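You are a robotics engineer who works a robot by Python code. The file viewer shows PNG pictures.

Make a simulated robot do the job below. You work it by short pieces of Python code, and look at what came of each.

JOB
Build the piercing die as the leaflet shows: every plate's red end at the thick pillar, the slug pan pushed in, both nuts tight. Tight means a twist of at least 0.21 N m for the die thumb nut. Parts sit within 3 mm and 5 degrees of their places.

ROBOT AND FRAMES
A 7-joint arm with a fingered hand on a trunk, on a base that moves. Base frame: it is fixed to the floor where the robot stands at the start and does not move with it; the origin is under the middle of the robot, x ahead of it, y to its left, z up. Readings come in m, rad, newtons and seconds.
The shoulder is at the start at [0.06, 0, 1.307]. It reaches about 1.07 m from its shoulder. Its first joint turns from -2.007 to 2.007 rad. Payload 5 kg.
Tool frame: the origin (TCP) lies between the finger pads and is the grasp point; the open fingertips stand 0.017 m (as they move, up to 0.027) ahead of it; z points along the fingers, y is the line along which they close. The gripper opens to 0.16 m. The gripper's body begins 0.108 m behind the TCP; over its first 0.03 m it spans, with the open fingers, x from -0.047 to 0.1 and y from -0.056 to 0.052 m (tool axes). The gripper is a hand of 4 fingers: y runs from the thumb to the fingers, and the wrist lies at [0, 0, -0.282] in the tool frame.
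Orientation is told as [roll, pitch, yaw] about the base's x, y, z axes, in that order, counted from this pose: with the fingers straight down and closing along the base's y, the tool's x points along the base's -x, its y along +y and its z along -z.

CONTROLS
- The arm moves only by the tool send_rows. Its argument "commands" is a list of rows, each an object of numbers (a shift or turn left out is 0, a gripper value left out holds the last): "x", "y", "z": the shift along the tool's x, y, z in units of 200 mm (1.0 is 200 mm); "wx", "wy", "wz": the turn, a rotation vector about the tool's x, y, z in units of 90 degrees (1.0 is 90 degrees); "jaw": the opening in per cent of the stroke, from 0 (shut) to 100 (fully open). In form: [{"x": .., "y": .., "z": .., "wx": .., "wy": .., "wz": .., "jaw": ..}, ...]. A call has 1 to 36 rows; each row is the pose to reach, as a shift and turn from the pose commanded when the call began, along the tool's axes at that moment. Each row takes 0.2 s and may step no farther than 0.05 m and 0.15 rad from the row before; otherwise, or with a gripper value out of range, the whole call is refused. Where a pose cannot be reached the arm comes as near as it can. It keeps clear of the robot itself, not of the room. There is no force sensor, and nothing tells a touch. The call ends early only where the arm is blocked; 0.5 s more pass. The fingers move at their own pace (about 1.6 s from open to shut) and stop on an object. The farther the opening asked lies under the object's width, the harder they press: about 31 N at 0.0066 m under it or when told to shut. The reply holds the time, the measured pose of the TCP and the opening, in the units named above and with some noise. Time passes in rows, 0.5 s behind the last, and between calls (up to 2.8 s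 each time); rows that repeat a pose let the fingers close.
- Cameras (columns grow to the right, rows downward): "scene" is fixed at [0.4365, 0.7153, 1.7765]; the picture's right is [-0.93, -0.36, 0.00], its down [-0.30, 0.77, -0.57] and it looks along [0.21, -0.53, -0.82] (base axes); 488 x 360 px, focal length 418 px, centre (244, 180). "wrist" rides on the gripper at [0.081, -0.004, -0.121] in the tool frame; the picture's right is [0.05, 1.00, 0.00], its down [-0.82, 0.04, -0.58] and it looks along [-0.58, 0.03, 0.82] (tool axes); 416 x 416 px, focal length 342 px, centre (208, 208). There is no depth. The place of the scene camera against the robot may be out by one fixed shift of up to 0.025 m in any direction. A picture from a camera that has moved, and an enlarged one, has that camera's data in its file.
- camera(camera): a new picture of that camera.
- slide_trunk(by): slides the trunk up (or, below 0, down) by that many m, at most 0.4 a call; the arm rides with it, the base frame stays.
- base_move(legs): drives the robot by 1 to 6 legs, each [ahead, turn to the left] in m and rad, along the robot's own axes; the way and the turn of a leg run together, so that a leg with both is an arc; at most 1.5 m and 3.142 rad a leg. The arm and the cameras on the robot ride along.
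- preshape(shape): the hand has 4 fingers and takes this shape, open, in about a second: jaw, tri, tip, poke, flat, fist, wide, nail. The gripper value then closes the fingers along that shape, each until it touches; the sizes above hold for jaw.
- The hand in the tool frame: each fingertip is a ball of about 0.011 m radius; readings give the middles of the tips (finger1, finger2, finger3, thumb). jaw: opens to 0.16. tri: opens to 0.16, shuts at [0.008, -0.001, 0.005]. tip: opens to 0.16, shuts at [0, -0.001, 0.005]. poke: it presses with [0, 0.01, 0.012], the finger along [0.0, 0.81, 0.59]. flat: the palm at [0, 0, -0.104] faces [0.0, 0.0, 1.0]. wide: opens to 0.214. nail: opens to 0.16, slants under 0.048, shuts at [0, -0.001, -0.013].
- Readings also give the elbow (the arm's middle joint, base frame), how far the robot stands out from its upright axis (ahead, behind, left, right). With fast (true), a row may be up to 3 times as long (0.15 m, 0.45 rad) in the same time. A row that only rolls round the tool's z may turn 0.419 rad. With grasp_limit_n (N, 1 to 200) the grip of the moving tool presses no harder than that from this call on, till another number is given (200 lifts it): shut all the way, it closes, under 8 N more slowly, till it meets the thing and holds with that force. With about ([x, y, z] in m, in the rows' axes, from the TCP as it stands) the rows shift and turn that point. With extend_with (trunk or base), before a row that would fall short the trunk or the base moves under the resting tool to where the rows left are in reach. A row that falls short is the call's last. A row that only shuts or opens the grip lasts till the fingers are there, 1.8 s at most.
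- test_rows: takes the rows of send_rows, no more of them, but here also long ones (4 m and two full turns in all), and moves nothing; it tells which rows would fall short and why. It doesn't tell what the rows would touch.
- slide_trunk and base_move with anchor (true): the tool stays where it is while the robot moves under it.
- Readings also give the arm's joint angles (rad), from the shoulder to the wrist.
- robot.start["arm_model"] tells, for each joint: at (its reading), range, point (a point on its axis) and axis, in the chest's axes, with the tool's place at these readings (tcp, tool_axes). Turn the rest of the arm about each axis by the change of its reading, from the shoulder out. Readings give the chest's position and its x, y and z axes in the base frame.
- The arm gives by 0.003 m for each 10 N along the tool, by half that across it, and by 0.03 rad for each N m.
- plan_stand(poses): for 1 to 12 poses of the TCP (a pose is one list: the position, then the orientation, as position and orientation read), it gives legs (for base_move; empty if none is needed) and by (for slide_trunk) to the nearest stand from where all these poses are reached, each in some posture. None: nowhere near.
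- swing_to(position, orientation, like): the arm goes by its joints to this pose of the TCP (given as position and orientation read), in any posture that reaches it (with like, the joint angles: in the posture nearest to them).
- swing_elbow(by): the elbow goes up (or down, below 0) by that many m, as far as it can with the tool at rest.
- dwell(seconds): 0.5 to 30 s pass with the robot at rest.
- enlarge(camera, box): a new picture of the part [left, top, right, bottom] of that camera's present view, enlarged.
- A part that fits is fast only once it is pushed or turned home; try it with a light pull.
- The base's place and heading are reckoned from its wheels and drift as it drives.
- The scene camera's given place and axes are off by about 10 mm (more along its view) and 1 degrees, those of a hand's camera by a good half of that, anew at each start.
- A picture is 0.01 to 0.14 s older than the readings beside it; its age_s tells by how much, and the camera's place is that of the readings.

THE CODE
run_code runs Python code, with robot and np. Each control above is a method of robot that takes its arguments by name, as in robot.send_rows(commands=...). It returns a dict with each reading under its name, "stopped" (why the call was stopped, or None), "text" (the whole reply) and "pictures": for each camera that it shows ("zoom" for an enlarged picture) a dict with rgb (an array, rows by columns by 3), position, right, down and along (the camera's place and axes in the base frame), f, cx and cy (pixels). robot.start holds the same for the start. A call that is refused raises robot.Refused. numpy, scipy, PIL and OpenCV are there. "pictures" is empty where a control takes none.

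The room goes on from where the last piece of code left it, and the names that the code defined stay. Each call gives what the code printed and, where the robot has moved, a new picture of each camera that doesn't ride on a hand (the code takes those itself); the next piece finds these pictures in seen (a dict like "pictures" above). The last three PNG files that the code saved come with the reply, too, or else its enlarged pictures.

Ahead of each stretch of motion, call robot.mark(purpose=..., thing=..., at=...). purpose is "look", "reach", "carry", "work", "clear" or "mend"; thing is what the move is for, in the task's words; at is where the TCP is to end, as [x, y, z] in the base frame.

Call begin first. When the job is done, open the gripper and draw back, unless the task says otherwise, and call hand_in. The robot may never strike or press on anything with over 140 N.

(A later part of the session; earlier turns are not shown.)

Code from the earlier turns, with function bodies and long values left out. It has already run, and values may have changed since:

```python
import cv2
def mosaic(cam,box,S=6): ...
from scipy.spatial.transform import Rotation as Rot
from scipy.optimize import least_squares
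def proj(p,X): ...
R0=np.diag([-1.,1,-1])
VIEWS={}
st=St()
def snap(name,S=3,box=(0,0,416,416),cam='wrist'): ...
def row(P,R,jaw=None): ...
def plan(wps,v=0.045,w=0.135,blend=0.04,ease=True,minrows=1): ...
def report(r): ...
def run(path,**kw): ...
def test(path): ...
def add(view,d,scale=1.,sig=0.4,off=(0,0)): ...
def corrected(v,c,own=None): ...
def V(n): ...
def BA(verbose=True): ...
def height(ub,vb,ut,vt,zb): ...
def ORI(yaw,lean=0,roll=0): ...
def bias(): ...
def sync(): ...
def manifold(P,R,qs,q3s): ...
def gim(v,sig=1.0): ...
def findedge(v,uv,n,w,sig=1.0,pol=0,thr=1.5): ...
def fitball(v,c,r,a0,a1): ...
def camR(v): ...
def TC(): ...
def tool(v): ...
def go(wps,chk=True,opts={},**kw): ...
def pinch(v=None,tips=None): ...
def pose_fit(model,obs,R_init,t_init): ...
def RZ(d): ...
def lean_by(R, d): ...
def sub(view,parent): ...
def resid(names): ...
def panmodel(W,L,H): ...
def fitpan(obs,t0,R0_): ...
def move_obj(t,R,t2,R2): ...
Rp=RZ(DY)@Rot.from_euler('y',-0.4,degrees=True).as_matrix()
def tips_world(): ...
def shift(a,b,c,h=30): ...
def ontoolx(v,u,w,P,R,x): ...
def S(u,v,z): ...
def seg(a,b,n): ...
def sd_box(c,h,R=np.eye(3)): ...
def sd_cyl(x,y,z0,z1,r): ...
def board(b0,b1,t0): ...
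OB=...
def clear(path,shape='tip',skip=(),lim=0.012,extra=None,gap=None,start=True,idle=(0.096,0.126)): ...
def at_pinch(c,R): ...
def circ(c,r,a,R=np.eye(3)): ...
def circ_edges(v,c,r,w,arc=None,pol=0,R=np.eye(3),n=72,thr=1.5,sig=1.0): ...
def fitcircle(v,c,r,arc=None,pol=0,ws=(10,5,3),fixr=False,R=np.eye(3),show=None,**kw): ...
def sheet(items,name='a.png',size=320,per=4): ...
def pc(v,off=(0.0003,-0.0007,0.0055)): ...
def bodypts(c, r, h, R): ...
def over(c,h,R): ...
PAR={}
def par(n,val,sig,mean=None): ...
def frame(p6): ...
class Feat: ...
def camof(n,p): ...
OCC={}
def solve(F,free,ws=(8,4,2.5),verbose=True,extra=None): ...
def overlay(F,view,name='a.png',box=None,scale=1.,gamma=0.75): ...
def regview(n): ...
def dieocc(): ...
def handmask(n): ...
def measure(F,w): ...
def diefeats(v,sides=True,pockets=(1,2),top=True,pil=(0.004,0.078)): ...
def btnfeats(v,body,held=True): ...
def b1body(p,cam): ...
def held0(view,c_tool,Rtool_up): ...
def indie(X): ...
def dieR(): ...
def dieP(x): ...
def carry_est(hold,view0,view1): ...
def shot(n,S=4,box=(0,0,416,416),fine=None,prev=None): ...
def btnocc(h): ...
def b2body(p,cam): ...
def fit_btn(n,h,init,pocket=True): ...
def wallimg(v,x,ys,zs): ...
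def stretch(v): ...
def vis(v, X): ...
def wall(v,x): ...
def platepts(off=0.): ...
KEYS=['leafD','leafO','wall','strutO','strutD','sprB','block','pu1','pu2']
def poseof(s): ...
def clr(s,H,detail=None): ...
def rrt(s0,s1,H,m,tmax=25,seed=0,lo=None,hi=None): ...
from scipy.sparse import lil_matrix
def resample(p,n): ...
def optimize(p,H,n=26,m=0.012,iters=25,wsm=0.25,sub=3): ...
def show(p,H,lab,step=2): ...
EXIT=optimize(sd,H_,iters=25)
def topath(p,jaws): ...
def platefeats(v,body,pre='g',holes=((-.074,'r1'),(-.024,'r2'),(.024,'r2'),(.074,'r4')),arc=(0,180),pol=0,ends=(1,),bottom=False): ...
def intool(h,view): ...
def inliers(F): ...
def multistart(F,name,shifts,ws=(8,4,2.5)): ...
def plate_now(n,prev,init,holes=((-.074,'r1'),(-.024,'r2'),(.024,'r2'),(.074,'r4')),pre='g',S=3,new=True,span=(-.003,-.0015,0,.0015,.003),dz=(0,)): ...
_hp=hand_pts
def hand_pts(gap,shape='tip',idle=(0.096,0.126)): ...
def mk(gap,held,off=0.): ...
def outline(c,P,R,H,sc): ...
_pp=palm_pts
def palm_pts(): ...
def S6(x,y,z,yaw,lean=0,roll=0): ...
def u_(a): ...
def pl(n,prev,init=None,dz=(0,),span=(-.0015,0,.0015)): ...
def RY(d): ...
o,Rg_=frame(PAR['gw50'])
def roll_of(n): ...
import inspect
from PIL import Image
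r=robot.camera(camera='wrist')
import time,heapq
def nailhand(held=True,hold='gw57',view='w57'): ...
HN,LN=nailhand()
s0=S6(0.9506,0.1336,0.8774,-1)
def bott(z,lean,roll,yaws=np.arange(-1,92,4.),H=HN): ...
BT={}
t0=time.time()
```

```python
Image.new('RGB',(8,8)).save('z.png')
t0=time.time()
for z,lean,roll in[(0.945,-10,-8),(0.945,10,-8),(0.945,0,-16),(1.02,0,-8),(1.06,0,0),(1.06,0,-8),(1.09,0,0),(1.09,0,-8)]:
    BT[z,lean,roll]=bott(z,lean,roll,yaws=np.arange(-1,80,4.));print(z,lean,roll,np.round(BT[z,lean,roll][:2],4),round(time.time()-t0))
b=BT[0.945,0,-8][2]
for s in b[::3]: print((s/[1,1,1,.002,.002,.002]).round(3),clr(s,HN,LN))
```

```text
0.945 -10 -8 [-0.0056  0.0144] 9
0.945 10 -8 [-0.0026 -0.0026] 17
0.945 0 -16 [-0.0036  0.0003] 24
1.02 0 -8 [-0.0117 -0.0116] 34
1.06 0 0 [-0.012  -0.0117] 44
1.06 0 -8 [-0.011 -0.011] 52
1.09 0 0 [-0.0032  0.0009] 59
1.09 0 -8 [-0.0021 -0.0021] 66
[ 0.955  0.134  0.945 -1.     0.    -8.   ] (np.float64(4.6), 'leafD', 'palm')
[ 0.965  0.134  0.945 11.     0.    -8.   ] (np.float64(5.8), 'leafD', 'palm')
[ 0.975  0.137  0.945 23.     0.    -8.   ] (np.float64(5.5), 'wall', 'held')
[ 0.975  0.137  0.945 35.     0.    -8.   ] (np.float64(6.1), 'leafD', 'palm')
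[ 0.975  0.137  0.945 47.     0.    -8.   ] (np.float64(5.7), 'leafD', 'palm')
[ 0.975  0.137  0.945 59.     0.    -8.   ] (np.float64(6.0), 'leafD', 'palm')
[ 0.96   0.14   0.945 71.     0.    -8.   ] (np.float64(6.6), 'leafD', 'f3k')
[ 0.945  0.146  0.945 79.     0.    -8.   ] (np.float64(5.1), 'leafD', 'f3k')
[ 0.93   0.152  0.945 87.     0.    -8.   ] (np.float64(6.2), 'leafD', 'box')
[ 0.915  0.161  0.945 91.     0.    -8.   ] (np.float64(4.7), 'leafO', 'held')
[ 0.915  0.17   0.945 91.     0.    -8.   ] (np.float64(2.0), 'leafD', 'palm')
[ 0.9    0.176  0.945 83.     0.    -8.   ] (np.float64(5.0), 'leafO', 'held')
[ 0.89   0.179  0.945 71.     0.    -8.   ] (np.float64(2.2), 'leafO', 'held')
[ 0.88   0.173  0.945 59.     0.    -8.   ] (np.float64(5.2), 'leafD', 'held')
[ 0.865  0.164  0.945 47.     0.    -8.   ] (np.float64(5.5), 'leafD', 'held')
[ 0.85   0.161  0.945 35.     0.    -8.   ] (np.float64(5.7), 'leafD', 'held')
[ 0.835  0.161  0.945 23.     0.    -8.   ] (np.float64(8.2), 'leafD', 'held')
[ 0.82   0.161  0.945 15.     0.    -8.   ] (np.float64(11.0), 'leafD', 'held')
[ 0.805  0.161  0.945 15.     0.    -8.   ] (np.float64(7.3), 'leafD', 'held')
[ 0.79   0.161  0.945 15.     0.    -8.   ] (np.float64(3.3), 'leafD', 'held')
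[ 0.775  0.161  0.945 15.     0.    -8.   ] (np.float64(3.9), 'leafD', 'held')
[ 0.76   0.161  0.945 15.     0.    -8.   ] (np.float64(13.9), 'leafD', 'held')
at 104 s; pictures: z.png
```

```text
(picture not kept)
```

```python
Image.new('RGB',(8,8)).save('z.png')
t0=time.time()
sS=S6(0.9506,0.1346,0.882,-1)
cands={}
def mkp(L): return np.array([sS]+[S6(*l) for l in L])
inits={'a':mkp([(0.97,0.135,0.95,20,0,0),(0.98,0.13,1.03,40,0,0),(0.98,0.125,1.10,45,0,0),(0.96,0.125,1.15,45,0,0),(0.85,0.14,1.17,50,0,0)]),
 'b':mkp([(0.97,0.135,0.95,30,0,0),(0.98,0.135,1.0,60,0,0),(0.99,0.135,1.06,85,0,0),(1.0,0.135,1.12,87,0,0),(0.98,0.135,1.17,87,0,0),(0.85,0.14,1.17,87,0,0)]),
 'c':np.r_[[sS],BT[0.945,0,-8][2]]}
for k,p in inits.items():
    q=optimize(p,HN,n=30,m=0.014,iters=30);cands[k]=q
    print(k,round(time.time()-t0),min(clr(s,HN) for s in resample(q,200)[8:]))
for k in cands: print(k);show(cands[k],HN,LN)
```

```text
a 28 -0.007975128204920693
b 57 0.009111758654108956
c 93 0.006247832469394612
a
min -0.007975128204920693
[ 0.951  0.135  0.882 -1.     0.     0.   ] (np.float64(4.3), 'leafO', 'palm')
[ 0.958  0.137  0.905  6.242 -0.05  -1.625] (np.float64(9.6), 'leafO', 'palm')
[ 0.965  0.138  0.929 13.781  0.13  -1.722] (np.float64(9.5), 'leafO', 'palm')
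[ 0.973  0.14   0.95  22.335  0.885 -1.399] (np.float64(7.9), 'wall', 'held')
[ 0.976  0.137  0.968 29.218 -0.748 -2.357] (np.float64(6.6), 'wall', 'held')
[ 0.982  0.135  1.    35.625 -4.387  4.55 ] (np.float64(-0.7), 'leafO', 'held')
[ 0.986  0.152  1.026 38.787  5.223 15.213] (np.float64(0.7), 'leafD', 'f1')
[ 0.986  0.146  1.023 40.769  3.768 11.17 ] (np.float64(4.1), 'leafO', 'held')
[ 0.954  0.135  1.094 46.933  4.337 14.086] (np.float64(10.3), 'leafO', 'thk')
[ 0.971  0.127  1.113 42.485  1.473  2.505] (np.float64(9.1), 'leafO', 'held')
[ 0.965  0.123  1.138 44.058  0.292  0.259] (np.float64(19.4), 'leafO', 'held')
[ 0.946  0.126  1.153 45.468 -0.308 -0.387] (np.float64(30.6), 'leafD', 'held')
[ 0.919  0.13   1.158 46.922 -0.176 -0.221] (np.float64(27.5), 'leafD', 'held')
[ 0.891  0.135  1.163 48.182  0.062 -0.043] (np.float64(32.2), 'leafD', 'held')
[ 0.864  0.138  1.167 49.404  0.069 -0.006] (np.float64(41.4), 'leafD', 'held')
b
min 0.004293773218338098
[ 0.951  0.135  0.882 -1.     0.     0.   ] (np.float64(4.3), 'leafO', 'palm')
[ 0.961  0.146  0.9   12.105  1.5   -2.077] (np.float64(10.8), 'leafD', 'neck')
[ 0.969  0.148  0.919 25.389  2.349 -1.753] (np.float64(12.9), 'wall', 'held')
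[ 0.977  0.144  0.939 38.696  2.051 -2.007] (np.float64(11.8), 'wall', 'held')
[ 0.984  0.137  0.961 52.219  0.879 -3.764] (np.float64(11.3), 'leafO', 'held')
[ 0.986  0.131  0.989 66.131  0.089 -6.738] (np.float64(11.1), 'leafO', 'palm')
[ 0.986  0.137  1.021 79.433  1.173 -8.933] (np.float64(12.0), 'wall', 'th')
[  0.987   0.156   1.055  89.49    2.578 -10.094] (np.float64(12.2), 'wall', 'th')
[  0.992   0.176   1.087  90.743   2.202 -12.226] (np.float64(10.0), 'leafD', 'held')
[  0.999   0.18    1.117  84.241   0.271 -16.744] (np.float64(9.5), 'leafD', 'f3')
[  0.999   0.173   1.141  81.098  -0.552 -17.942] (np.float64(12.7), 'wall', 'th')
[  0.98    0.163   1.156  81.755  -0.618 -14.153] (np.float64(20.6), 'leafD', 'held')
[ 0.951  0.154  1.164 83.247 -0.486 -9.283] (np.float64(30.7), 'leafD', 'held')
[ 0.913  0.147  1.168 84.738 -0.301 -5.056] (np.float64(38.2), 'leafD', 'held')
[ 0.872  0.142  1.17  86.237 -0.101 -1.591] (np.float64(69.9), 'leafD', 'held')
c
min 0.004293773218338098
[ 0.951  0.135  0.882 -1.     0.     0.   ] (np.float64(4.3), 'leafO', 'palm')
[ 0.954  0.137  0.908  0.171  2.998 -5.121] (np.float64(11.0), 'leafD', 'palm')
[ 0.961  0.134  0.926  6.422  4.51  -5.723] (np.float64(11.5), 'leafD', 'palm')
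[ 0.969  0.135  0.935 20.026  3.727 -6.732] (np.float64(10.6), 'wall', 'held')
[ 0.973  0.134  0.937 38.584  2.032 -7.704] (np.float64(12.0), 'leafD', 'palm')
[ 0.969  0.133  0.937 58.543  1.379 -8.181] (np.float64(10.8), 'leafD', 'palm')
[ 0.954  0.138  0.942 76.627  1.797 -9.51 ] (np.float64(10.9), 'leafD', 'f3k')
[  0.933   0.156   0.947  88.985   3.763 -10.435] (np.float64(11.9), 'leafD', 'box')
[  0.915   0.179   0.951  90.461   4.194 -12.008] (np.float64(9.7), 'leafD', 'held')
[  0.9     0.184   0.95   78.929  -3.445 -14.287] (np.float64(9.4), 'leafD', 'f2')
[  0.884   0.172   0.945  60.271  -8.326 -13.115] (np.float64(9.6), 'leafD', 'held')
[  0.862   0.16    0.942  44.289  -6.255 -10.967] (np.float64(10.6), 'leafD', 'f3')
[  0.838   0.155   0.941  29.72   -4.228 -11.454] (np.float64(11.1), 'leafD', 'f3')
[  0.81    0.153   0.941  18.796  -2.221 -11.148] (np.float64(12.9), 'leafD', 'held')
[ 0.777  0.154  0.944 14.338 -0.574 -9.183] (np.float64(10.3), 'leafD', 'held')
at 104 s; pictures: z.png
```

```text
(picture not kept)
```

```python
Image.new('RGB',(8,8)).save('z.png')
for k in ['leafD','leafO','wall','strutO','strutD']:
    cl=dict(zip(OB[k].__code__.co_freevars,[c.cell_contents for c in OB[k].__closure__]));print(k,np.round(cl['c'],4),np.round(cl['h'],4),Rot.from_matrix(cl['R']).as_euler('xyz',degrees=True).round(1))
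def optimize2(p,H,n=26,m=0.012,iters=25,wsm=0.25,sub=3,K=('leafD','leafO','wall','strutO','strutD'),roll0=-8):
    p=resample(p,n)
    def pen(s):
        P,R=poseof(s);Wp=P+H[:,:3]@R.T;D=np.array([OB[k_](Wp) for k_ in K])-H[:,3]
        v=np.maximum(m-D,0)/m;reach=max(0,np.linalg.norm(P-R[:,2]*0.282-[0.26,0,1.308])-0.765)
        return np.r_[(v**8).sum(1)**0.375*0.02,reach*2]
    def f(x):
        q=np.r_[p[:1],x.reshape(-1,6),p[-1:]]
        a=np.concatenate([np.concatenate([pen(q[i]+(q[i+1]-q[i])*j/sub) for j in range(sub)]) for i in range(n-1)])
        return np.r_[a,(wsm*0.25*np.diff(q,axis=0)).ravel(),(wsm*np.diff(q,2,axis=0)).ravel(),(0.012*(q[1:-1,4:]-[0,roll0*.002])).ravel()]
    npn=(len(K)+1)*sub;J=lil_matrix((len(f(p[1:-1].ravel())),6*(n-2)),dtype=int)
    for i in range(1,n-1):
        cs=slice(6*(i-1),6*i);J[npn*(i-1):npn*(i+1),cs]=1;o=npn*(n-1);J[o+6*(i-1):o+6*(i+1),cs]=1;o+=6*(n-1);J[o+6*max(0,i-2):o+6*min(n-2,i+1),cs]=1;o+=6*(n-2);J[o+2*(i-1):o+2*i,cs]=1
    s=least_squares(f,p[1:-1].ravel(),jac_sparsity=J,x_scale=0.002,max_nfev=iters,diff_step=None)
    return np.r_[p[:1],s.x.reshape(-1,6),p[-1:]]
p=cands['b'].copy();p[-3:]=[S6(0.92,0.17,1.168,85,0,-11),S6(0.89,0.18,1.168,86,0,-10),S6(0.86,0.195,1.16,87,0,-9)]
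p[0]=S6(0.9506,0.1336,0.8775,-0.9)
t0=time.time()
EX2=optimize2(p,HN,n=32,m=0.019,iters=45,wsm=0.35);print(time.time()-t0)
show(EX2,HN,LN,step=1);print(min(clr(s,HN) for s in resample(EX2,300)[15:]))
```

```text
leafD [0.9044 0.422  0.9961] [0.2113 0.15   0.002 ] [119.8   0.   86.9]
leafO [ 0.8986 -0.1327  0.9956] [0.2099 0.1501 0.002 ] [ 60.4   0.  -93.3]
wall [1.178  0.1345 1.    ] [0.1 1.  1. ] [ 0.   0.  -3.2]
strutO [ 0.985 -0.13   0.96 ] [0.035 0.125 0.1  ] [ 0.   0.  -3.2]
strutD [0.99 0.41 0.96] [0.035 0.125 0.1  ] [ 0.   0.  -3.2]
60.63031578063965
min -1
[ 0.951  0.134  0.878 -0.9    0.     0.   ] (np.float64(3.9), 'leafO', 'palm')
[ 0.956  0.143  0.887  5.288  0.719 -1.547] (np.float64(12.8), 'leafD', 'neck')
[ 0.96   0.147  0.898 11.852  1.789 -1.106] (np.float64(13.7), 'leafD', 'neck')
[ 0.964  0.148  0.908 18.763  2.273 -0.998] (np.float64(15.9), 'leafO', 'palm')
[ 0.967  0.148  0.917 25.93   2.275 -1.196] (np.float64(14.9), 'wall', 'held')
[ 0.971  0.146  0.927 33.122  1.958 -1.663] (np.float64(14.2), 'wall', 'held')
[ 0.976  0.143  0.936 40.08   1.469 -2.439] (np.float64(13.7), 'wall', 'held')
[ 0.981  0.139  0.947 46.725  0.89  -3.605] (np.float64(14.1), 'leafO', 'held')
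[ 0.984  0.134  0.958 53.263  0.087 -5.028] (np.float64(12.9), 'leafO', 'cam')
[ 0.984  0.13   0.97  60.154 -0.775 -6.366] (np.float64(11.6), 'leafD', 'palm')
[ 0.983  0.128  0.982 67.126 -1.331 -7.708] (np.float64(12.6), 'leafO', 'palm')
[ 0.982  0.129  0.996 73.553 -1.131 -8.552] (np.float64(13.9), 'leafD', 'f3k')
[ 0.981  0.134  1.009 79.307 -0.273 -8.855] (np.float64(15.7), 'wall', 'th')
[ 0.981  0.141  1.023 84.554  0.742 -8.92 ] (np.float64(15.9), 'wall', 'th')
[ 0.982  0.15   1.037 89.19   1.581 -8.888] (np.float64(15.7), 'wall', 'th')
[ 0.983  0.161  1.05  92.466  1.965 -8.801] (np.float64(15.1), 'wall', 'th')
[ 0.985  0.172  1.064 92.986  1.638 -8.955] (np.float64(12.2), 'leafD', 'f3')
[  0.988   0.18    1.08   89.832   0.607 -10.281] (np.float64(11.4), 'leafD', 'f3')
[  0.992   0.181   1.098  85.479  -0.27  -13.12 ] (np.float64(11.3), 'leafD', 'f3')
[  0.998   0.179   1.117  81.557  -0.559 -16.471] (np.float64(9.3), 'leafD', 'f3')
[  1.001   0.176   1.136  79.014  -0.554 -18.793] (np.float64(11.4), 'leafD', 'f3')
[  0.995   0.172   1.148  78.554  -0.493 -18.483] (np.float64(17.1), 'wall', 'th')
[  0.984   0.168   1.157  79.072  -0.447 -16.59 ] (np.float64(20.7), 'leafD', 'held')
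[  0.969   0.163   1.162  79.904  -0.399 -14.194] (np.float64(26.4), 'leafD', 'held')
[  0.954   0.16    1.165  80.774  -0.329 -12.105] (np.float64(31.5), 'leafD', 'held')
[  0.94    0.16    1.167  81.607  -0.238 -10.787] (np.float64(34.8), 'leafD', 'held')
[  0.928   0.163   1.168  82.411  -0.142 -10.315] (np.float64(35.5), 'leafD', 'held')
[  0.917   0.168   1.168  83.222  -0.06  -10.411] (np.float64(38.6), 'leafD', 'held')
[  0.906   0.175   1.167  84.077  -0.004 -10.607] (np.float64(44.5), 'leafD', 'held')
[  0.892   0.182   1.166  84.998   0.02  -10.492] (np.float64(53.4), 'leafD', 'held')
[ 0.877  0.189  1.163 85.98   0.018 -9.91 ] (np.float64(65.6), 'leafD', 'th')
[ 0.86   0.195  1.16  87.     0.    -9.   ] (np.float64(74.2), 'leafD', 'th')
0.008653881141991105
at 104 s; pictures: z.png
```

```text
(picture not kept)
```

```python
from scipy.interpolate import CubicSpline
def sample6(p,i0,i1,n,w0=(0.35,0.7),w1=(0.7,0.35)):
    cs=CubicSpline(np.arange(len(p)),p);wt=np.ones(n);wt[:len(w0)]=w0;wt[n-len(w1):]=w1
    return cs(i0+(i1-i0)*np.cumsum(wt)/wt.sum())
OFF=np.array([0.0005,0,0.0023,0,0,0])  # sag under the plate's weight
pa=topath(sample6(EX2,0,6,11)+OFF,[0]*11)
test(pa)
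robot.mark(purpose='carry',thing='grey plate',at=pa[-1][0].tolist())
run(pa)
print(st.r['fingertips'])
v=shot('w58',S=3,prev='w57',box=(70,0,346,410))
F=plate_now('w58','w57',carry_est('gw57','w57','w58'),new=False,span=(-.0015,0,.0015))
r=robot.camera(camera='wrist')
Image.fromarray(r['pictures']['wrist']['rgb']).resize((832,832),Image.LANCZOS).save('w.png')
r=robot.enlarge(camera='scene',box=[70,50,210,190])
Image.fromarray(r['pictures']['zoom']['rgb']).resize((976,720),Image.LANCZOS).save('s.png')
```

```text
every row is in reach
fingertips at the last pose, as now bent (base frame): [[0.893, 0.196, 0.93], [0.955, 0.168, 0.947], [0.937, 0.237, 0.932], [0.998, 0.116, 0.951]]
t 107.5 stop None pos [0.9764, 0.142, 0.94] err mm [-0.5 -1.   1.3] rot err [0.002 0.004 0.001] gap 0.0519 q [0.166, 1.351, 0.853, 0.991, -1.353, 1.311, -2.018] chest [0.2006, -0.0002, 1.3059]
[[0.0302, 0.0947, 0.004], [-0.0002, 0.0329, -0.0076], [-0.0302, 0.0981, 0.0038], [-0.0006, -0.0351, -0.0101]]
227 plate top centre in tool [-0.2465 -2.7801 -5.08  ] [  0.2911   9.4575 -89.946 ] world [0.9782 0.1405 0.946 ]
at 108 s; pictures: scene, w.png, s.png
```

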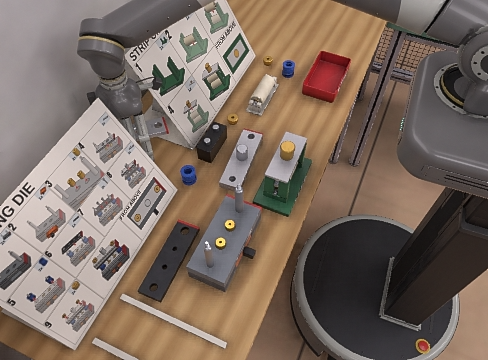

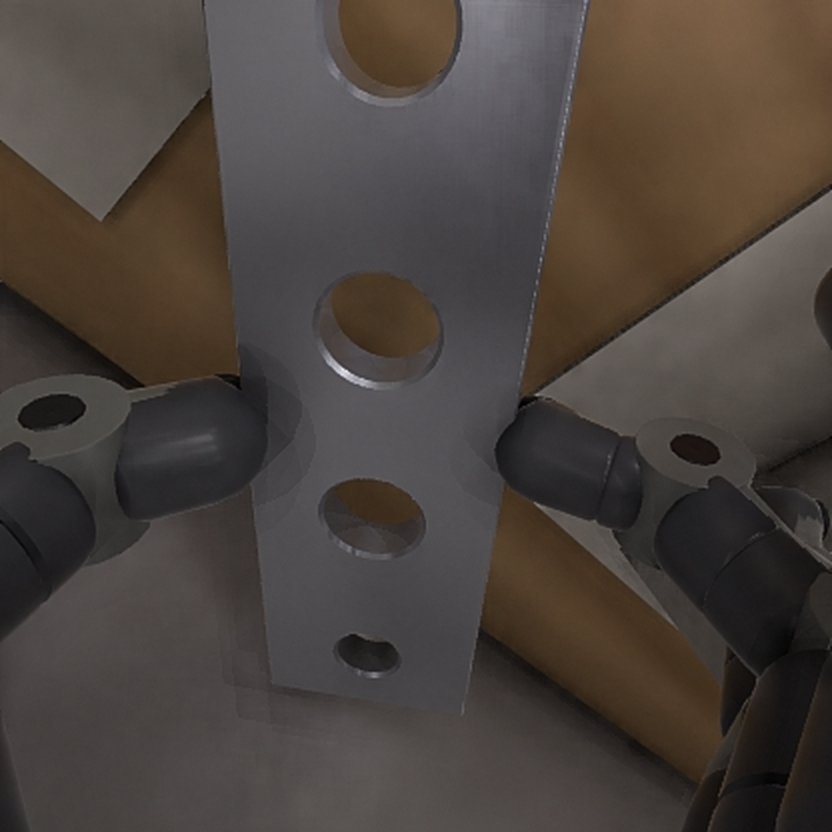

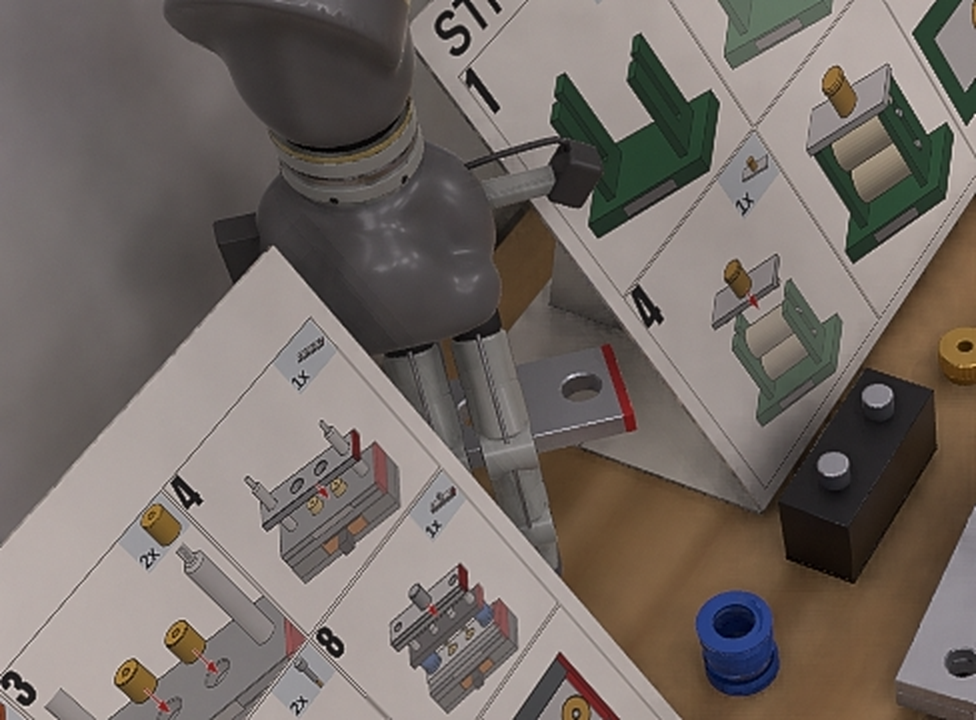

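```python
v=snap('s58',S=6,box=(70,30,210,170),cam='scene')
cam=corrected(v,PAR['cal_s35'],None) if True else None
def drawmodel(v,cam,H,P,R,fn):
    im=v['rgb'].copy()
    Wp=P+H[:,:3]@R.T;uv=proj(cam,Wp);w=(Wp-cam['position'])@cam['along']
    for (u,vv),ww,r_ in zip(uv,w,H[:,3]): cv2.circle(im,(int(u),int(vv)),int(cam['f']*r_/ww),(0,255,0),1,cv2.LINE_AA)
    for a,b in[((0.8186,0.215,0.866),(0.9673,0.2063,1.126)),((0.8367,0.081,0.865),(0.9847,0.072,1.126))]:
        q=proj(cam,np.array([a,b]));cv2.line(im,tuple(q[0].astype(int)),tuple(q[1].astype(int)),(255,0,0),1,cv2.LINE_AA)
    Image.fromarray(im).save(fn)
Pm=np.array(st.r['position'])
sel=[i for i,l in enumerate(LN) if l in('cam','box','f1','f3','held')]
drawmodel(v,cam,HN[sel],Pm,st.R,'s.png')
print(PAR['cal_s35'],PAR['cal_scene'])
```

```text
[-0.0043 -0.0071  0.0372  0.002  -0.0019  0.0046] [-0.0043 -0.0071  0.0372  0.002  -0.0019  0.0046]
at 108 s; pictures: s.png
```

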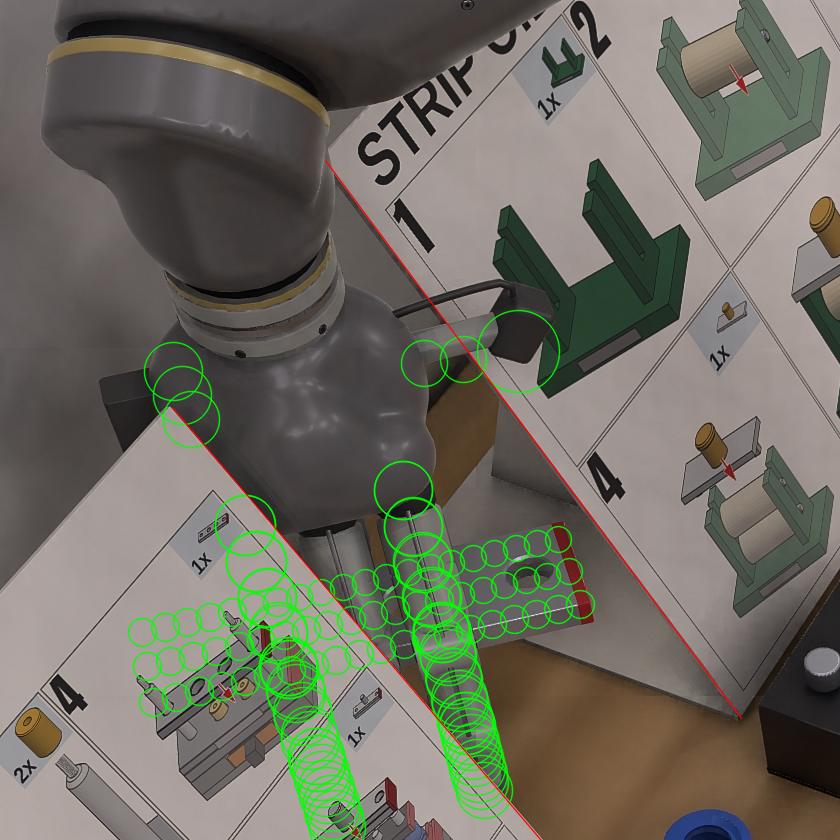

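```python
def ray_tool(u,vv,P,R):
    uu=np.array([(u-70)*6,(vv-30)*6]);d=cam['along']+cam['right']*(uu[0]-cam['cx'])/cam['f']+cam['down']*(uu[1]-cam['cy'])/cam['f'];d/=np.linalg.norm(d)
    return R.T@(cam['position']-P),R.T@d
def tri2(rs):
    A=sum(np.eye(3)-np.outer(d,d) for o,d in rs);b=sum((np.eye(3)-np.outer(d,d))@o for o,d in rs);X=np.linalg.solve(A,b)
    return X.round(4),[round(np.linalg.norm(np.cross(X-o,d)),4) for o,d in rs]
Pa,Ra=np.array([0.9506,0.1336,0.8774]),ORI(-0.75,-0.3,0.2)
e=lambda x,y:(70.4+x/900*149.1,70+y/900*110);n_=lambda x,y:(70+x/6,30+y/6)
for nm,a,b in[('boxA',(238,232),(100,379)),('boxB',(226,262),(108,405)),('cam',(590,410),(523,322))]:
    print(nm,tri2([ray_tool(*e(*a),Pa,Ra),ray_tool(*n_(*b),Pm,st.R)]))
print(HN[[i for i,l in enumerate(LN) if l in('cam','box','palm','neck','wrist')]].round(3))
Image.fromarray(v['rgb'][230:560,60:620]).resize((1120,660),Image.LANCZOS).save('s.png')
```

```text
boxA (array([-0.0651, -0.0044, -0.1588]), [np.float64(0.0), np.float64(0.0)])
boxB (array([-0.0645,  0.0064, -0.1563]), [np.float64(0.0004), np.float64(0.0004)])
cam (array([ 0.0899, -0.0041, -0.1439]), [np.float64(0.0003), np.float64(0.0003)])
[[ 0.    -0.002 -0.15   0.043]
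 [ 0.    -0.022 -0.135  0.034]
 [ 0.    -0.036 -0.12   0.02 ]
 [ 0.     0.016 -0.138  0.036]
 [-0.028  0.033 -0.123  0.019]
 [-0.014  0.033 -0.123  0.019]
 [ 0.     0.033 -0.123  0.019]
 [ 0.014  0.033 -0.123  0.019]
 [ 0.028  0.033 -0.123  0.019]
 [-0.015  0.018 -0.14   0.031]
 [ 0.015  0.018 -0.14   0.031]
 [-0.04  -0.012 -0.122  0.011]
 [-0.04  -0.012 -0.135  0.011]
 [-0.04  -0.012 -0.148  0.011]
 [ 0.05  -0.004 -0.133  0.009]
 [ 0.065 -0.004 -0.131  0.009]
 [ 0.086 -0.004 -0.129  0.016]
 [ 0.     0.    -0.185  0.037]
 [ 0.     0.    -0.21   0.04 ]
 [ 0.     0.    -0.24   0.046]
 [ 0.     0.    -0.282  0.058]
 [ 0.013 -0.024 -0.137  0.032]
 [-0.01  -0.024 -0.137  0.032]
 [-0.04   0.    -0.125  0.011]
 [-0.04   0.    -0.15   0.011]]
at 108 s; pictures: s.png
```

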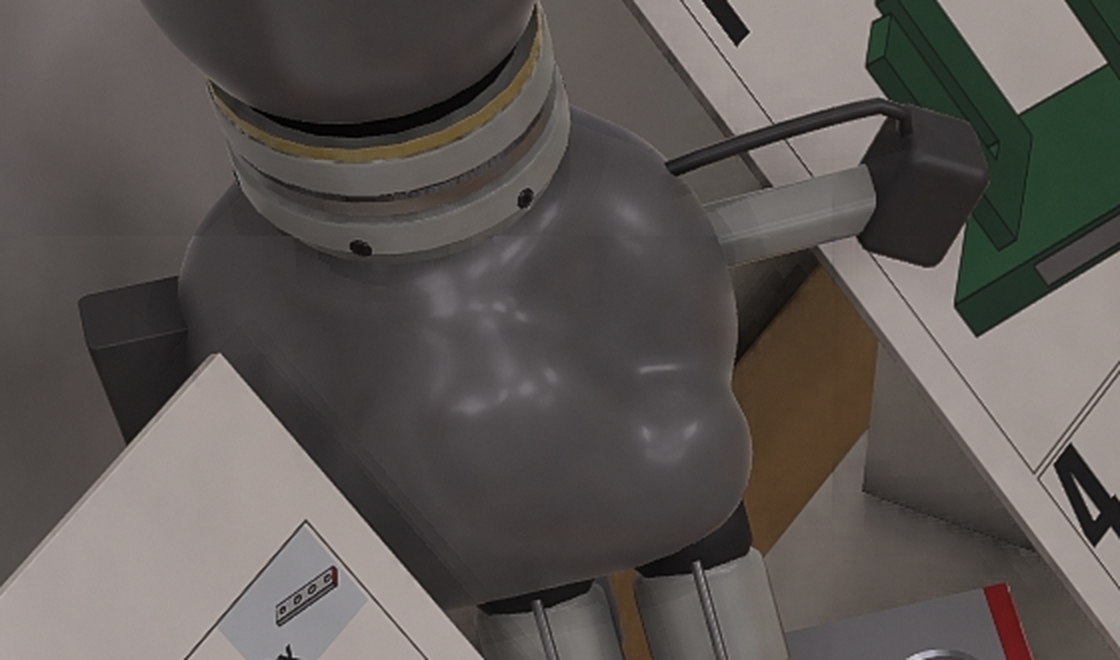

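```python
Image.new('RGB',(8,8)).save('z.png')
_pp_old=_pp
def palm_pts():
    p,l=_pp();ex=np.array([[.013,-.024,-.137,.032],[-.010,-.024,-.137,.032],[-.04,0,-.125,.011],[-.04,0,-.15,.011]]+[[-.058,0,z,.008] for z in(-.152,-.14,-.128)]+[[.09,-.004,-.143,.016],[.06,-.004,-.143,.009],[.08,-.004,-.16,.004]])
    return np.r_[p,ex],l+['palm']*4+['box']*3+['cam']*3
HN,LN=nailhand(hold='gw58',view='w58')
p=EX2[6:].copy()
t0=time.time()
EX3=optimize2(p,HN,n=26,m=0.019,iters=45,wsm=0.35);print(time.time()-t0)
show(EX3,HN,LN,step=1)
```

```text
38.777364015579224
min 0.008872453379491739
[ 0.976  0.143  0.936 40.08   1.469 -2.439] (np.float64(13.8), 'wall', 'held')
[ 0.981  0.138  0.945 46.484  0.616 -4.211] (np.float64(13.8), 'leafO', 'held')
[ 0.983  0.133  0.955 52.742 -0.398 -5.786] (np.float64(13.3), 'leafO', 'cam')
[ 0.984  0.129  0.966 59.095 -1.364 -6.844] (np.float64(12.1), 'leafD', 'palm')
[ 0.983  0.127  0.979 65.443 -1.852 -7.538] (np.float64(12.3), 'leafD', 'palm')
[ 0.982  0.128  0.992 71.274 -1.324 -7.644] (np.float64(12.7), 'leafO', 'palm')
[ 0.981  0.131  1.005 76.78   0.504 -7.324] (np.float64(12.6), 'leafD', 'box')
[ 0.98   0.137  1.017 82.169  1.922 -7.337] (np.float64(14.8), 'leafO', 'cam')
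[ 0.979  0.146  1.028 87.082  2.771 -7.301] (np.float64(16.0), 'wall', 'th')
[ 0.98   0.156  1.039 90.829  3.223 -7.128] (np.float64(15.8), 'wall', 'th')
[ 0.981  0.167  1.051 92.559  3.268 -7.027] (np.float64(14.2), 'leafD', 'f3')
[ 0.983  0.176  1.063 91.448  2.749 -7.534] (np.float64(11.9), 'leafD', 'f3')
[ 0.986  0.181  1.077 88.153  1.742 -9.233] (np.float64(12.3), 'leafD', 'f3')
[  0.99    0.18    1.093  84.514   0.946 -11.891] (np.float64(11.9), 'leafD', 'f3')
[  0.995   0.178   1.111  80.842   0.537 -14.981] (np.float64(9.9), 'leafD', 'f3')
[  1.      0.177   1.13   77.459   0.263 -17.592] (np.float64(10.2), 'leafD', 'f3')
[  0.997   0.175   1.145  75.921   0.002 -18.418] (np.float64(15.6), 'wall', 'th')
[  0.989   0.172   1.154  75.798  -0.184 -17.827] (np.float64(20.0), 'leafD', 'held')
[  0.976   0.17    1.16   76.479  -0.276 -16.461] (np.float64(24.1), 'leafD', 'held')
[  0.961   0.169   1.164  77.604  -0.283 -14.883] (np.float64(29.6), 'leafD', 'held')
[  0.944   0.17    1.166  78.973  -0.236 -13.487] (np.float64(33.2), 'leafD', 'held')
[  0.927   0.173   1.167  80.481  -0.167 -12.424] (np.float64(34.8), 'leafD', 'held')
[  0.911   0.178   1.167  82.069  -0.101 -11.608] (np.float64(39.4), 'leafD', 'held')
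[  0.894   0.184   1.165  83.699  -0.051 -10.841] (np.float64(50.1), 'leafD', 'held')
[ 0.877  0.189  1.163 85.347 -0.019 -9.974] (np.float64(64.4), 'leafD', 'held')
[ 0.86   0.195  1.16  87.     0.    -9.   ] (np.float64(74.2), 'leafD', 'th')
at 108 s; pictures: z.png
```

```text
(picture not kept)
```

```python
tH,RH=intool('gw58','w58')
oD,RD=frame(PAR['die'])
def place_pose(tH,RH,X,Rp=None):
    Rp=RZ(-3.03) if Rp is None else Rp
    R=Rp@RH.T;return np.array(X)-R@tH,R
print(RZ(90).round(2))
```

```text
[[ 0. -1.  0.]
 [ 1.  0.  0.]
 [ 0.  0.  1.]]
at 108 s; pictures: none, as the robot has not moved
```

```python
Image.new('RGB',(8,8)).save('z.png')
def place_pose(tH,RH,X,Rp=None):
    Rp=RD if Rp is None else Rp
    R=Rp@RH.T;return np.array(X)-R@tH,R
Pt,Rt=place_pose(tH,RH,dieP([0,0,0.1028+0.018+0.012]))
eu=Rot.from_matrix(Rt@R0.T).as_euler('xyz',degrees=True);print(Pt,eu)
sT=S6(*Pt,eu[2],-eu[1],eu[0])
tail=np.array([S6(0.935,0.172,1.166,79.5,0,-13),S6(0.89,0.188,1.164,82,0,-11.5),S6(0.83,0.218,1.152,84.5,0,-10.2),S6(0.76,0.256,1.125,86.3,0,-9.6),S6(0.70,0.287,1.092,eu[2],-eu[1],eu[0]),S6(0.662,0.305,1.066,eu[2],-eu[1],eu[0]),sT])
head=sample6(EX3,0,19,26,w0=(0.4,0.75),w1=(1.15,1.35))
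P6=np.r_[head,tail[:1]*0.5+EX3[20:21]*0.5]
full=np.r_[head,[S6(0.939,0.171,1.166,79.2,-0.2,-13.2),S6(0.908,0.180,1.166,81,-.1,-12),S6(0.868,0.198,1.161,83,0,-10.9),S6(0.825,0.220,1.150,84.7,0,-10.2),S6(0.782,0.244,1.134,86,0,-9.7),S6(0.740,0.266,1.114,86.7,0,-9.5),S6(0.702,0.286,1.092,eu[2],-eu[1],eu[0]),S6(0.671,0.301,1.071,eu[2],-eu[1],eu[0]),S6(0.651,0.310,1.056,eu[2],-eu[1],eu[0]),sT]]
pa=topath(full,[0]*len(full));print(len(pa))
print([round(np.linalg.norm(a[0]-b[0])*1000) for a,b in zip(pa[1:],pa[:-1])])
ob=[k for k in OB if k!='grey'];best={}
for s in resample(full,300):
    P,R=poseof(s);Wp=P+HN[:,:3]@R.T
    for k in ob:
        d=(OB[k](Wp)-HN[:,3]).min()
        if d<best.get(k,0.03): best[k]=round(d,4)
print(best);test(pa)
```

```text
[0.6424 0.3124 1.0443] [-9.4671  0.2844 86.911 ]
36
[6, 8, 9, 9, 9, 10, 10, 10, 10, 10, 11, 11, 11, 12, 11, 11, 12, 13, 15, 15, 12, 10, 10, 12, 16, 22, 32, 44, 50, 52, 51, 48, 40, 27, 15]
{'leafD': np.float64(0.0091), 'leafO': np.float64(0.0105), 'wall': np.float64(0.0117), 'strutD': np.float64(0.0129), 'stud1': np.float64(0.0183), 'stud2': np.float64(0.0182)}
every row is in reach
fingertips at the last pose, as now bent (base frame): [[0.547, 0.287, 1.025], [0.608, 0.313, 1.047], [0.548, 0.347, 1.025], [0.675, 0.31, 1.06]]
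at 108 s; pictures: scene, z.png
```

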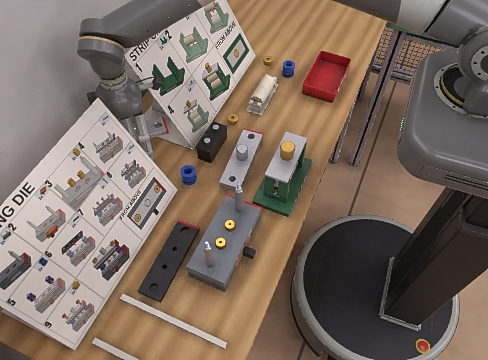

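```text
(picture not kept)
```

```python
head=sample6(EX3,0,19,24,w0=(0.4,0.75),w1=(1.1,1.25))
tl=np.r_[head[-1:],full[26:]]
c=np.r_[0,np.cumsum(np.linalg.norm(np.diff(tl[:,:3],axis=0),axis=1))];wt=np.array([25,31,37,42,45,45,44,40,34,25,14,6.]);ss=np.cumsum(wt)/wt.sum()*c[-1]
tail=CubicSpline(c,tl)(ss);tail[-1]=sT
full2=np.r_[head+[0.0005,0.0005,0,0,0,0],tail];pa=topath(full2,[0]*len(full2))
print([round(np.linalg.norm(a[0]-b[0])*1000) for a,b in zip(pa[1:],pa[:-1])],min(clr(s,HN) for s in resample(full2[:26],200)))
robot.mark(purpose='carry',thing='grey plate',at=pa[-1][0].tolist())
run(pa)
print(st.r['fingertips'])
v=shot('w59',S=4,prev='w58')
Image.fromarray(v['rgb']).resize((1040,1040),Image.LANCZOS).save('w.png')
```

```text
[7, 9, 10, 10, 10, 11, 11, 11, 11, 12, 12, 13, 13, 12, 12, 14, 15, 17, 14, 11, 11, 13, 16, 25, 30, 36, 41, 44, 44, 43, 39, 33, 25, 14, 6] 0.009096437019444781
t 115.0 stop None pos [0.641, 0.3121, 1.0448] err mm [-1.4 -0.3  0.5] rot err [ 0.     0.002 -0.001] gap 0.052 q [0.134, 0.848, 1.105, 2.084, -1.517, 1.087, -1.679] chest [0.2009, 0.0002, 1.3077]
[[0.0302, 0.0947, 0.004], [0.0005, 0.0342, -0.0078], [-0.0302, 0.0981, 0.0038], [-0.0006, -0.0351, -0.0101]]
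at 115 s; pictures: scene, w.png
```

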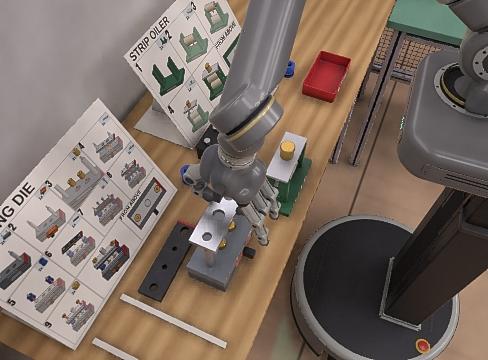

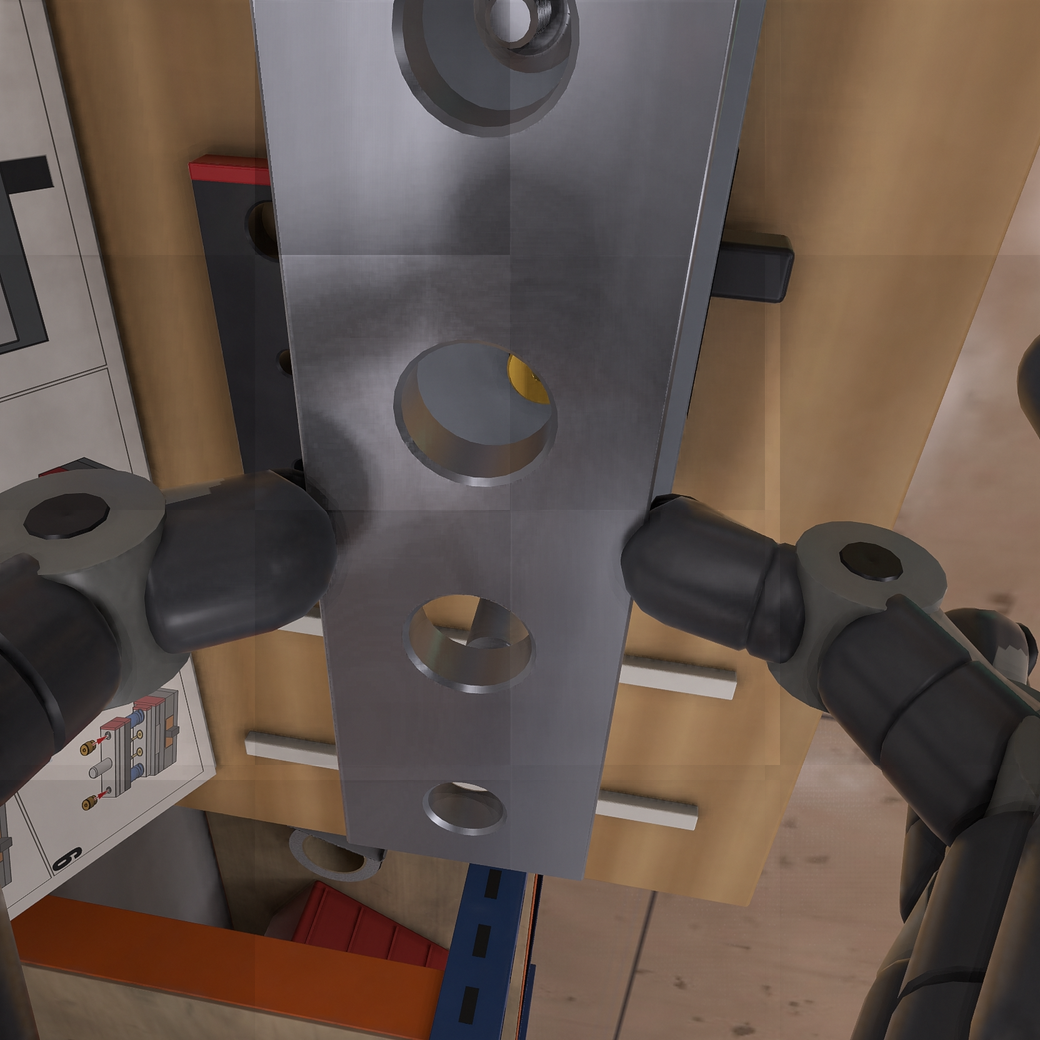

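```python
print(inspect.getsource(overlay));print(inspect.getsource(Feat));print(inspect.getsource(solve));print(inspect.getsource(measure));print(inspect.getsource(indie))
F=plate_now('w59','w58',carry_est('gw58','w58','w59'),new=False,span=(-.0015,0,.0015))
o,Rp=frame(PAR['gw59'])
for y in(-.074,0,.074): print(y,indie(o+Rp@[0,y,0])*1000)
print({k:PAR[k] for k in['r1','r2','hs','ht','rt','q','p','gr1','gr2','gr4','gT','W','L']})
overlay('w59',F+diefeats('w59',pockets=()),fn='w.png') if 'fn' in inspect.signature(overlay).parameters else None
```

```text
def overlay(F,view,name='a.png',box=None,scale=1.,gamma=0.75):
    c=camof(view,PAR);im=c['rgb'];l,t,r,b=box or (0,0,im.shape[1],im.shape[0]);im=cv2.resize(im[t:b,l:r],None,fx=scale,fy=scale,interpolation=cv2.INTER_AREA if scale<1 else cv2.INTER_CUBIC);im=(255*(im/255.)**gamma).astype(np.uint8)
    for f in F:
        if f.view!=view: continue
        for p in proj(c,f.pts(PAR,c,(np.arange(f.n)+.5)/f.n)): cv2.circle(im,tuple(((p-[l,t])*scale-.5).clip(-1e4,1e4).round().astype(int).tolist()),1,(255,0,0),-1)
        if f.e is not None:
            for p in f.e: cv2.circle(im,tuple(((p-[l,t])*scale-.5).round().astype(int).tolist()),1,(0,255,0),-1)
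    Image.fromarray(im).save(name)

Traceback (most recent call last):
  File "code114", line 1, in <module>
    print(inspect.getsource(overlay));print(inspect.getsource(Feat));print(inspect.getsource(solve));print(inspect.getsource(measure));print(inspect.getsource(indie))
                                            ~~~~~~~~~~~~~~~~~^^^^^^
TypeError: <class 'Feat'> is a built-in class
at 115 s; pictures: none, as the robot has not moved
```

```python
F=plate_now('w59','w58',carry_est('gw58','w58','w59'),new=False,span=(-.0015,0,.0015))
o,Rp=frame(PAR['gw59'])
for y in(-.074,0,.074): print(y,indie(o+Rp@[0,y,0]))
print({k:PAR[k] for k in['r1','r2','hs','ht','rt','q','p','gr1','gr2','gr4','gT','W','L']})
FD=diefeats('w59',pockets=())
overlay(F+FD,'w59','w.png',box=(400,0,1400,1450),scale=0.9)
```

```text
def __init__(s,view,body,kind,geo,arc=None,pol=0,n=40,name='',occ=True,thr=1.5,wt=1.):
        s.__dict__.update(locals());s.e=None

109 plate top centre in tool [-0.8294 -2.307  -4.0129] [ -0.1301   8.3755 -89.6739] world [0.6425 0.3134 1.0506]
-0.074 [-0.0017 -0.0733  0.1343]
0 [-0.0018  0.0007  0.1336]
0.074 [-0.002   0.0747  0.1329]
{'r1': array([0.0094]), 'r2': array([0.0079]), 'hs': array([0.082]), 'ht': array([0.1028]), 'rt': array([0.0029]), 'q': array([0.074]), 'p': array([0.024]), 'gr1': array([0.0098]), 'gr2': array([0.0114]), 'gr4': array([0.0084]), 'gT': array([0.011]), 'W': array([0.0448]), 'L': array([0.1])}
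at 115 s; pictures: w.png
```

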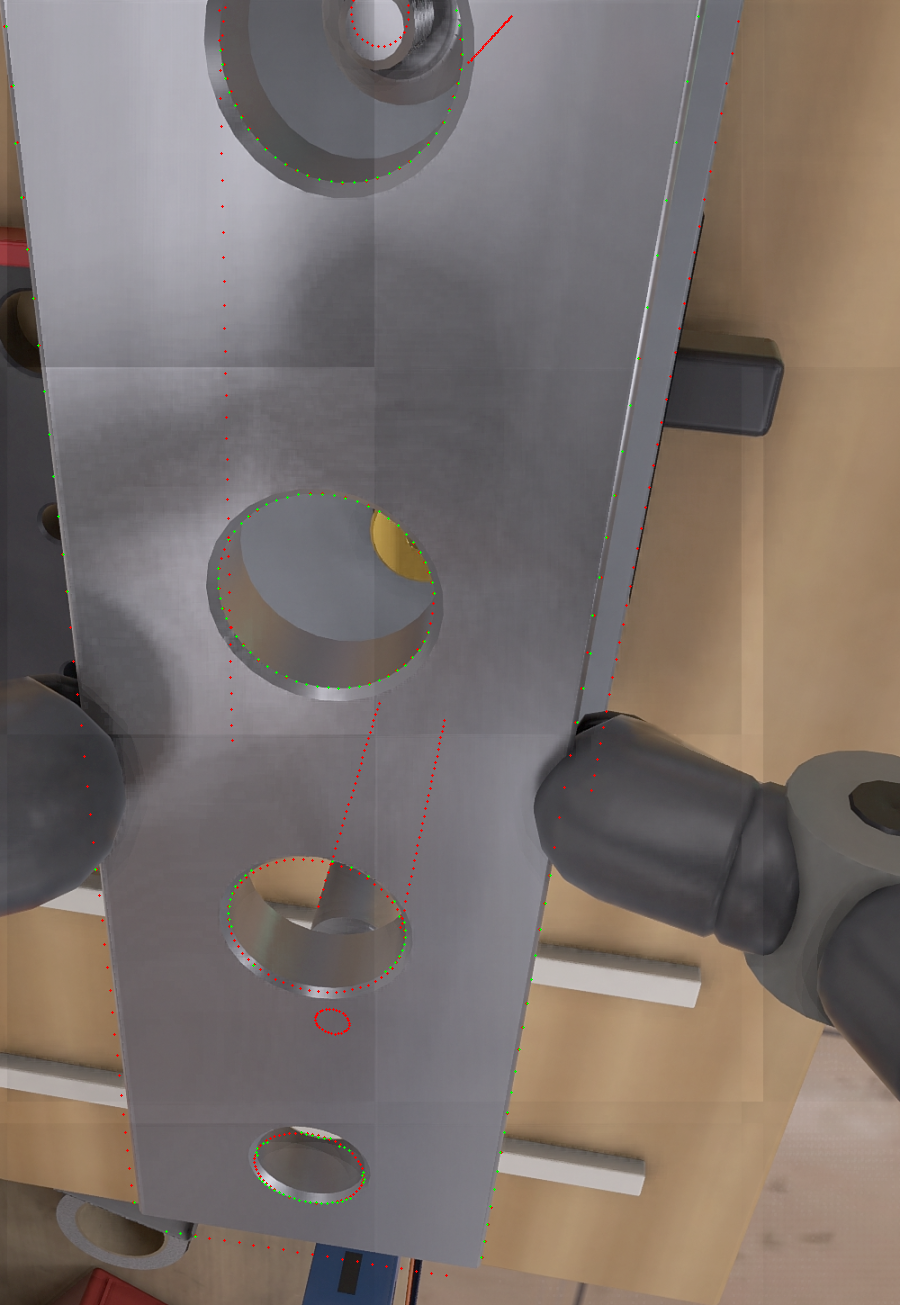

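```python
def platefit(n,init,pre='g',holes=((-.074,'r1'),(-.024,'r2'),(.024,'r2'),(.074,'r4')),pitch=(-3,-1.5,0,1.5,3),rolls=(0,),span=(0,),ws=(14,7,3,2),F=None,name=None):
    name=name or pre+n;sav=OCC[n];OCC[n]={};par(name,init,[.004,.004,.004,.03,.03,.03]);F=F or platefeats(n,name,pre,holes=holes)
    o,R=frame(init);best=(-1,None)
    for a in pitch:
        for b in rolls:
            for s in span:
                R2=R@Rot.from_euler('xy',[a,b],degrees=True).as_matrix();o2=o+R@[0,s,-.006]+R2@[0,0,.006]
                par(name,np.r_[o2,Rot.from_matrix(R2).as_rotvec()],[.004,.004,.004,.03,.03,.03]);solve(F,[name],ws=ws,verbose=False);k=inliers(F)
                if k>best[0]: best=(k,PAR[name].copy())
    par(name,best[1],[.004,.004,.004,.03,.03,.03]);measure(F,2.5);OCC[n]=sav
    t_,R_=intool(name,n);o,Rp=frame(PAR[name])
    print(best[0],'in tool',(t_*1000).round(2),Rot.from_matrix(R0@R_).as_euler('xyz',degrees=True).round(2),'| in die',(indie(o)*1000).round(2),Rot.from_matrix(frame(PAR['die'])[1].T@Rp).as_euler('xyz',degrees=True).round(2));return F
F=platefit('w59',carry_est('gw58','w58','w59'),span=(-.001,0,.001))
overlay(F,'w59','w.png',box=(400,0,1400,1450),scale=0.9)
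```

```text
201 in tool [-0.48 -2.21 -4.27] [ -1.44   8.68 -89.77] | in die [ -1.98   0.35 133.85] [-1.8  -0.64  0.04]
at 115 s; pictures: w.png
```

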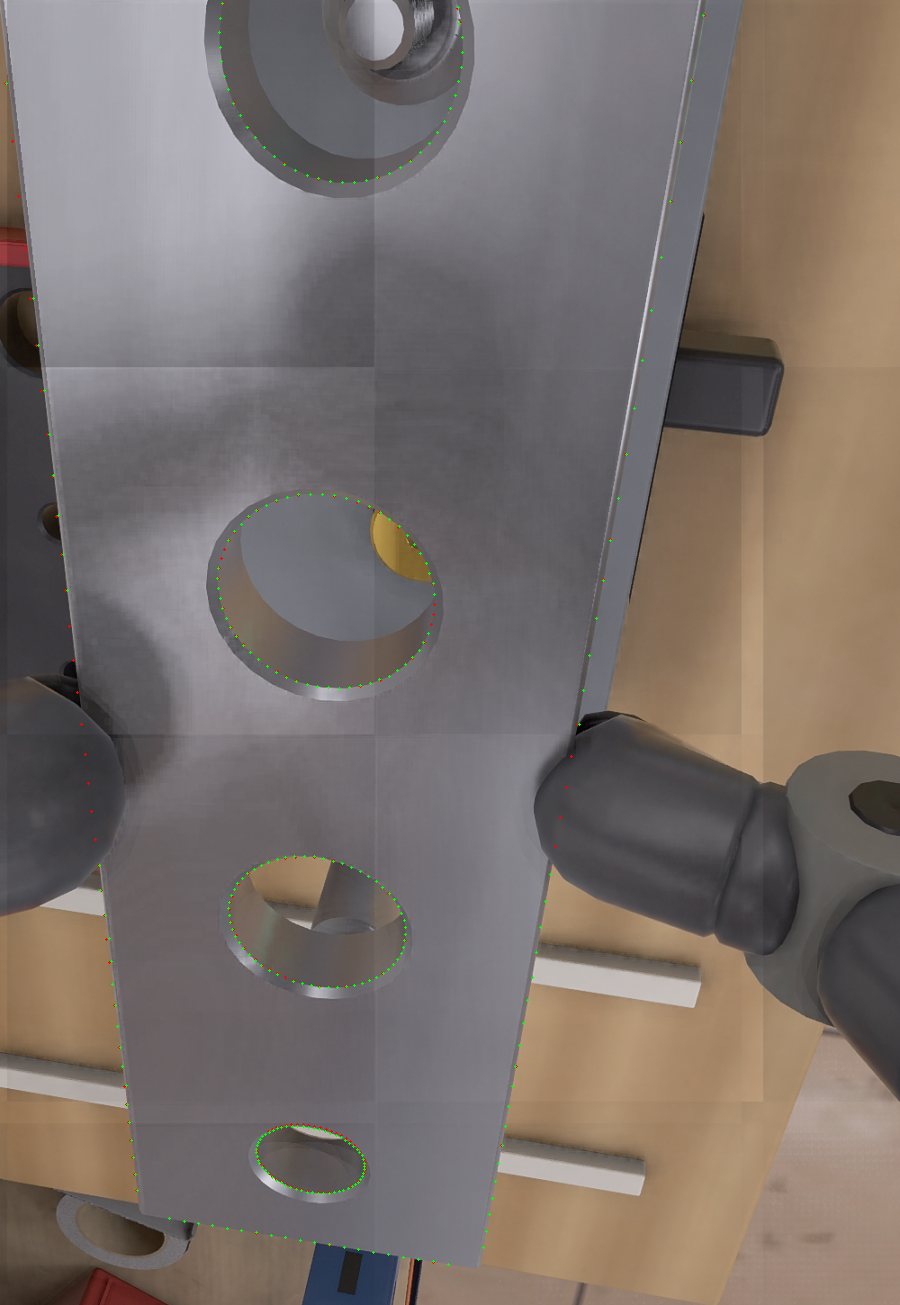

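```python
def plateocc(name,pre='g',holes=((-.074,'r1'),(-.024,'r2'),(.024,'r2'),(.074,'r4'))):
    o,R=frame(PAR[name]);h=np.array([PAR[pre+'W'][0],PAR[pre+'L'][0],PAR[pre+'T'][0]/2])
    def f(P):
        Q=(P-o)@R+[0,0,h[2]];q=abs(Q)-h;d=np.linalg.norm(np.maximum(q,0),axis=1)+np.minimum(q.max(1),0)
        for y,rn in holes: d=np.maximum(d,PAR[pre+rn][0]-np.hypot(Q[:,0],Q[:,1]-y))
        return d
    return f
n='w59';OCC[n]=dict(dieocc(),plate=plateocc('gw59'))
FP=F;FD=diefeats(n,pockets=(),pil=(0.004,0.080),sides=False)
for f in FD:
    if f.name.startswith('pil'): f.n=80
FD=[f for f in FD if not f.name.startswith('pil1')]
ownsave=PAR['own_'+n].copy();print(ownsave*1000)
par('own_'+n,ownsave,np.r_[[.0012]*3,[.003]*3],mean=np.zeros(6))
for f in FP: f.occ=True
solve(FD,['own_'+n],ws=(16,8,4,2.5))
overlay(FD,n,'w.png',box=(400,0,1400,1450),scale=0.9)
Image.fromarray(VIEWS[n]['rgb'][0:260,600:1000]).resize((1200,780),Image.LANCZOS).save('a.png')
```

```text
[-0.0495  0.0314  0.9555 -1.4643  1.6614 -0.0194]
own_w59 [-0.66 -1.09 -0.9  -1.27 -0.85  1.19] +- [0.23 0.39 0.46 2.73 1.05 0.32]
[]
at 115 s; pictures: w.png, a.png
```

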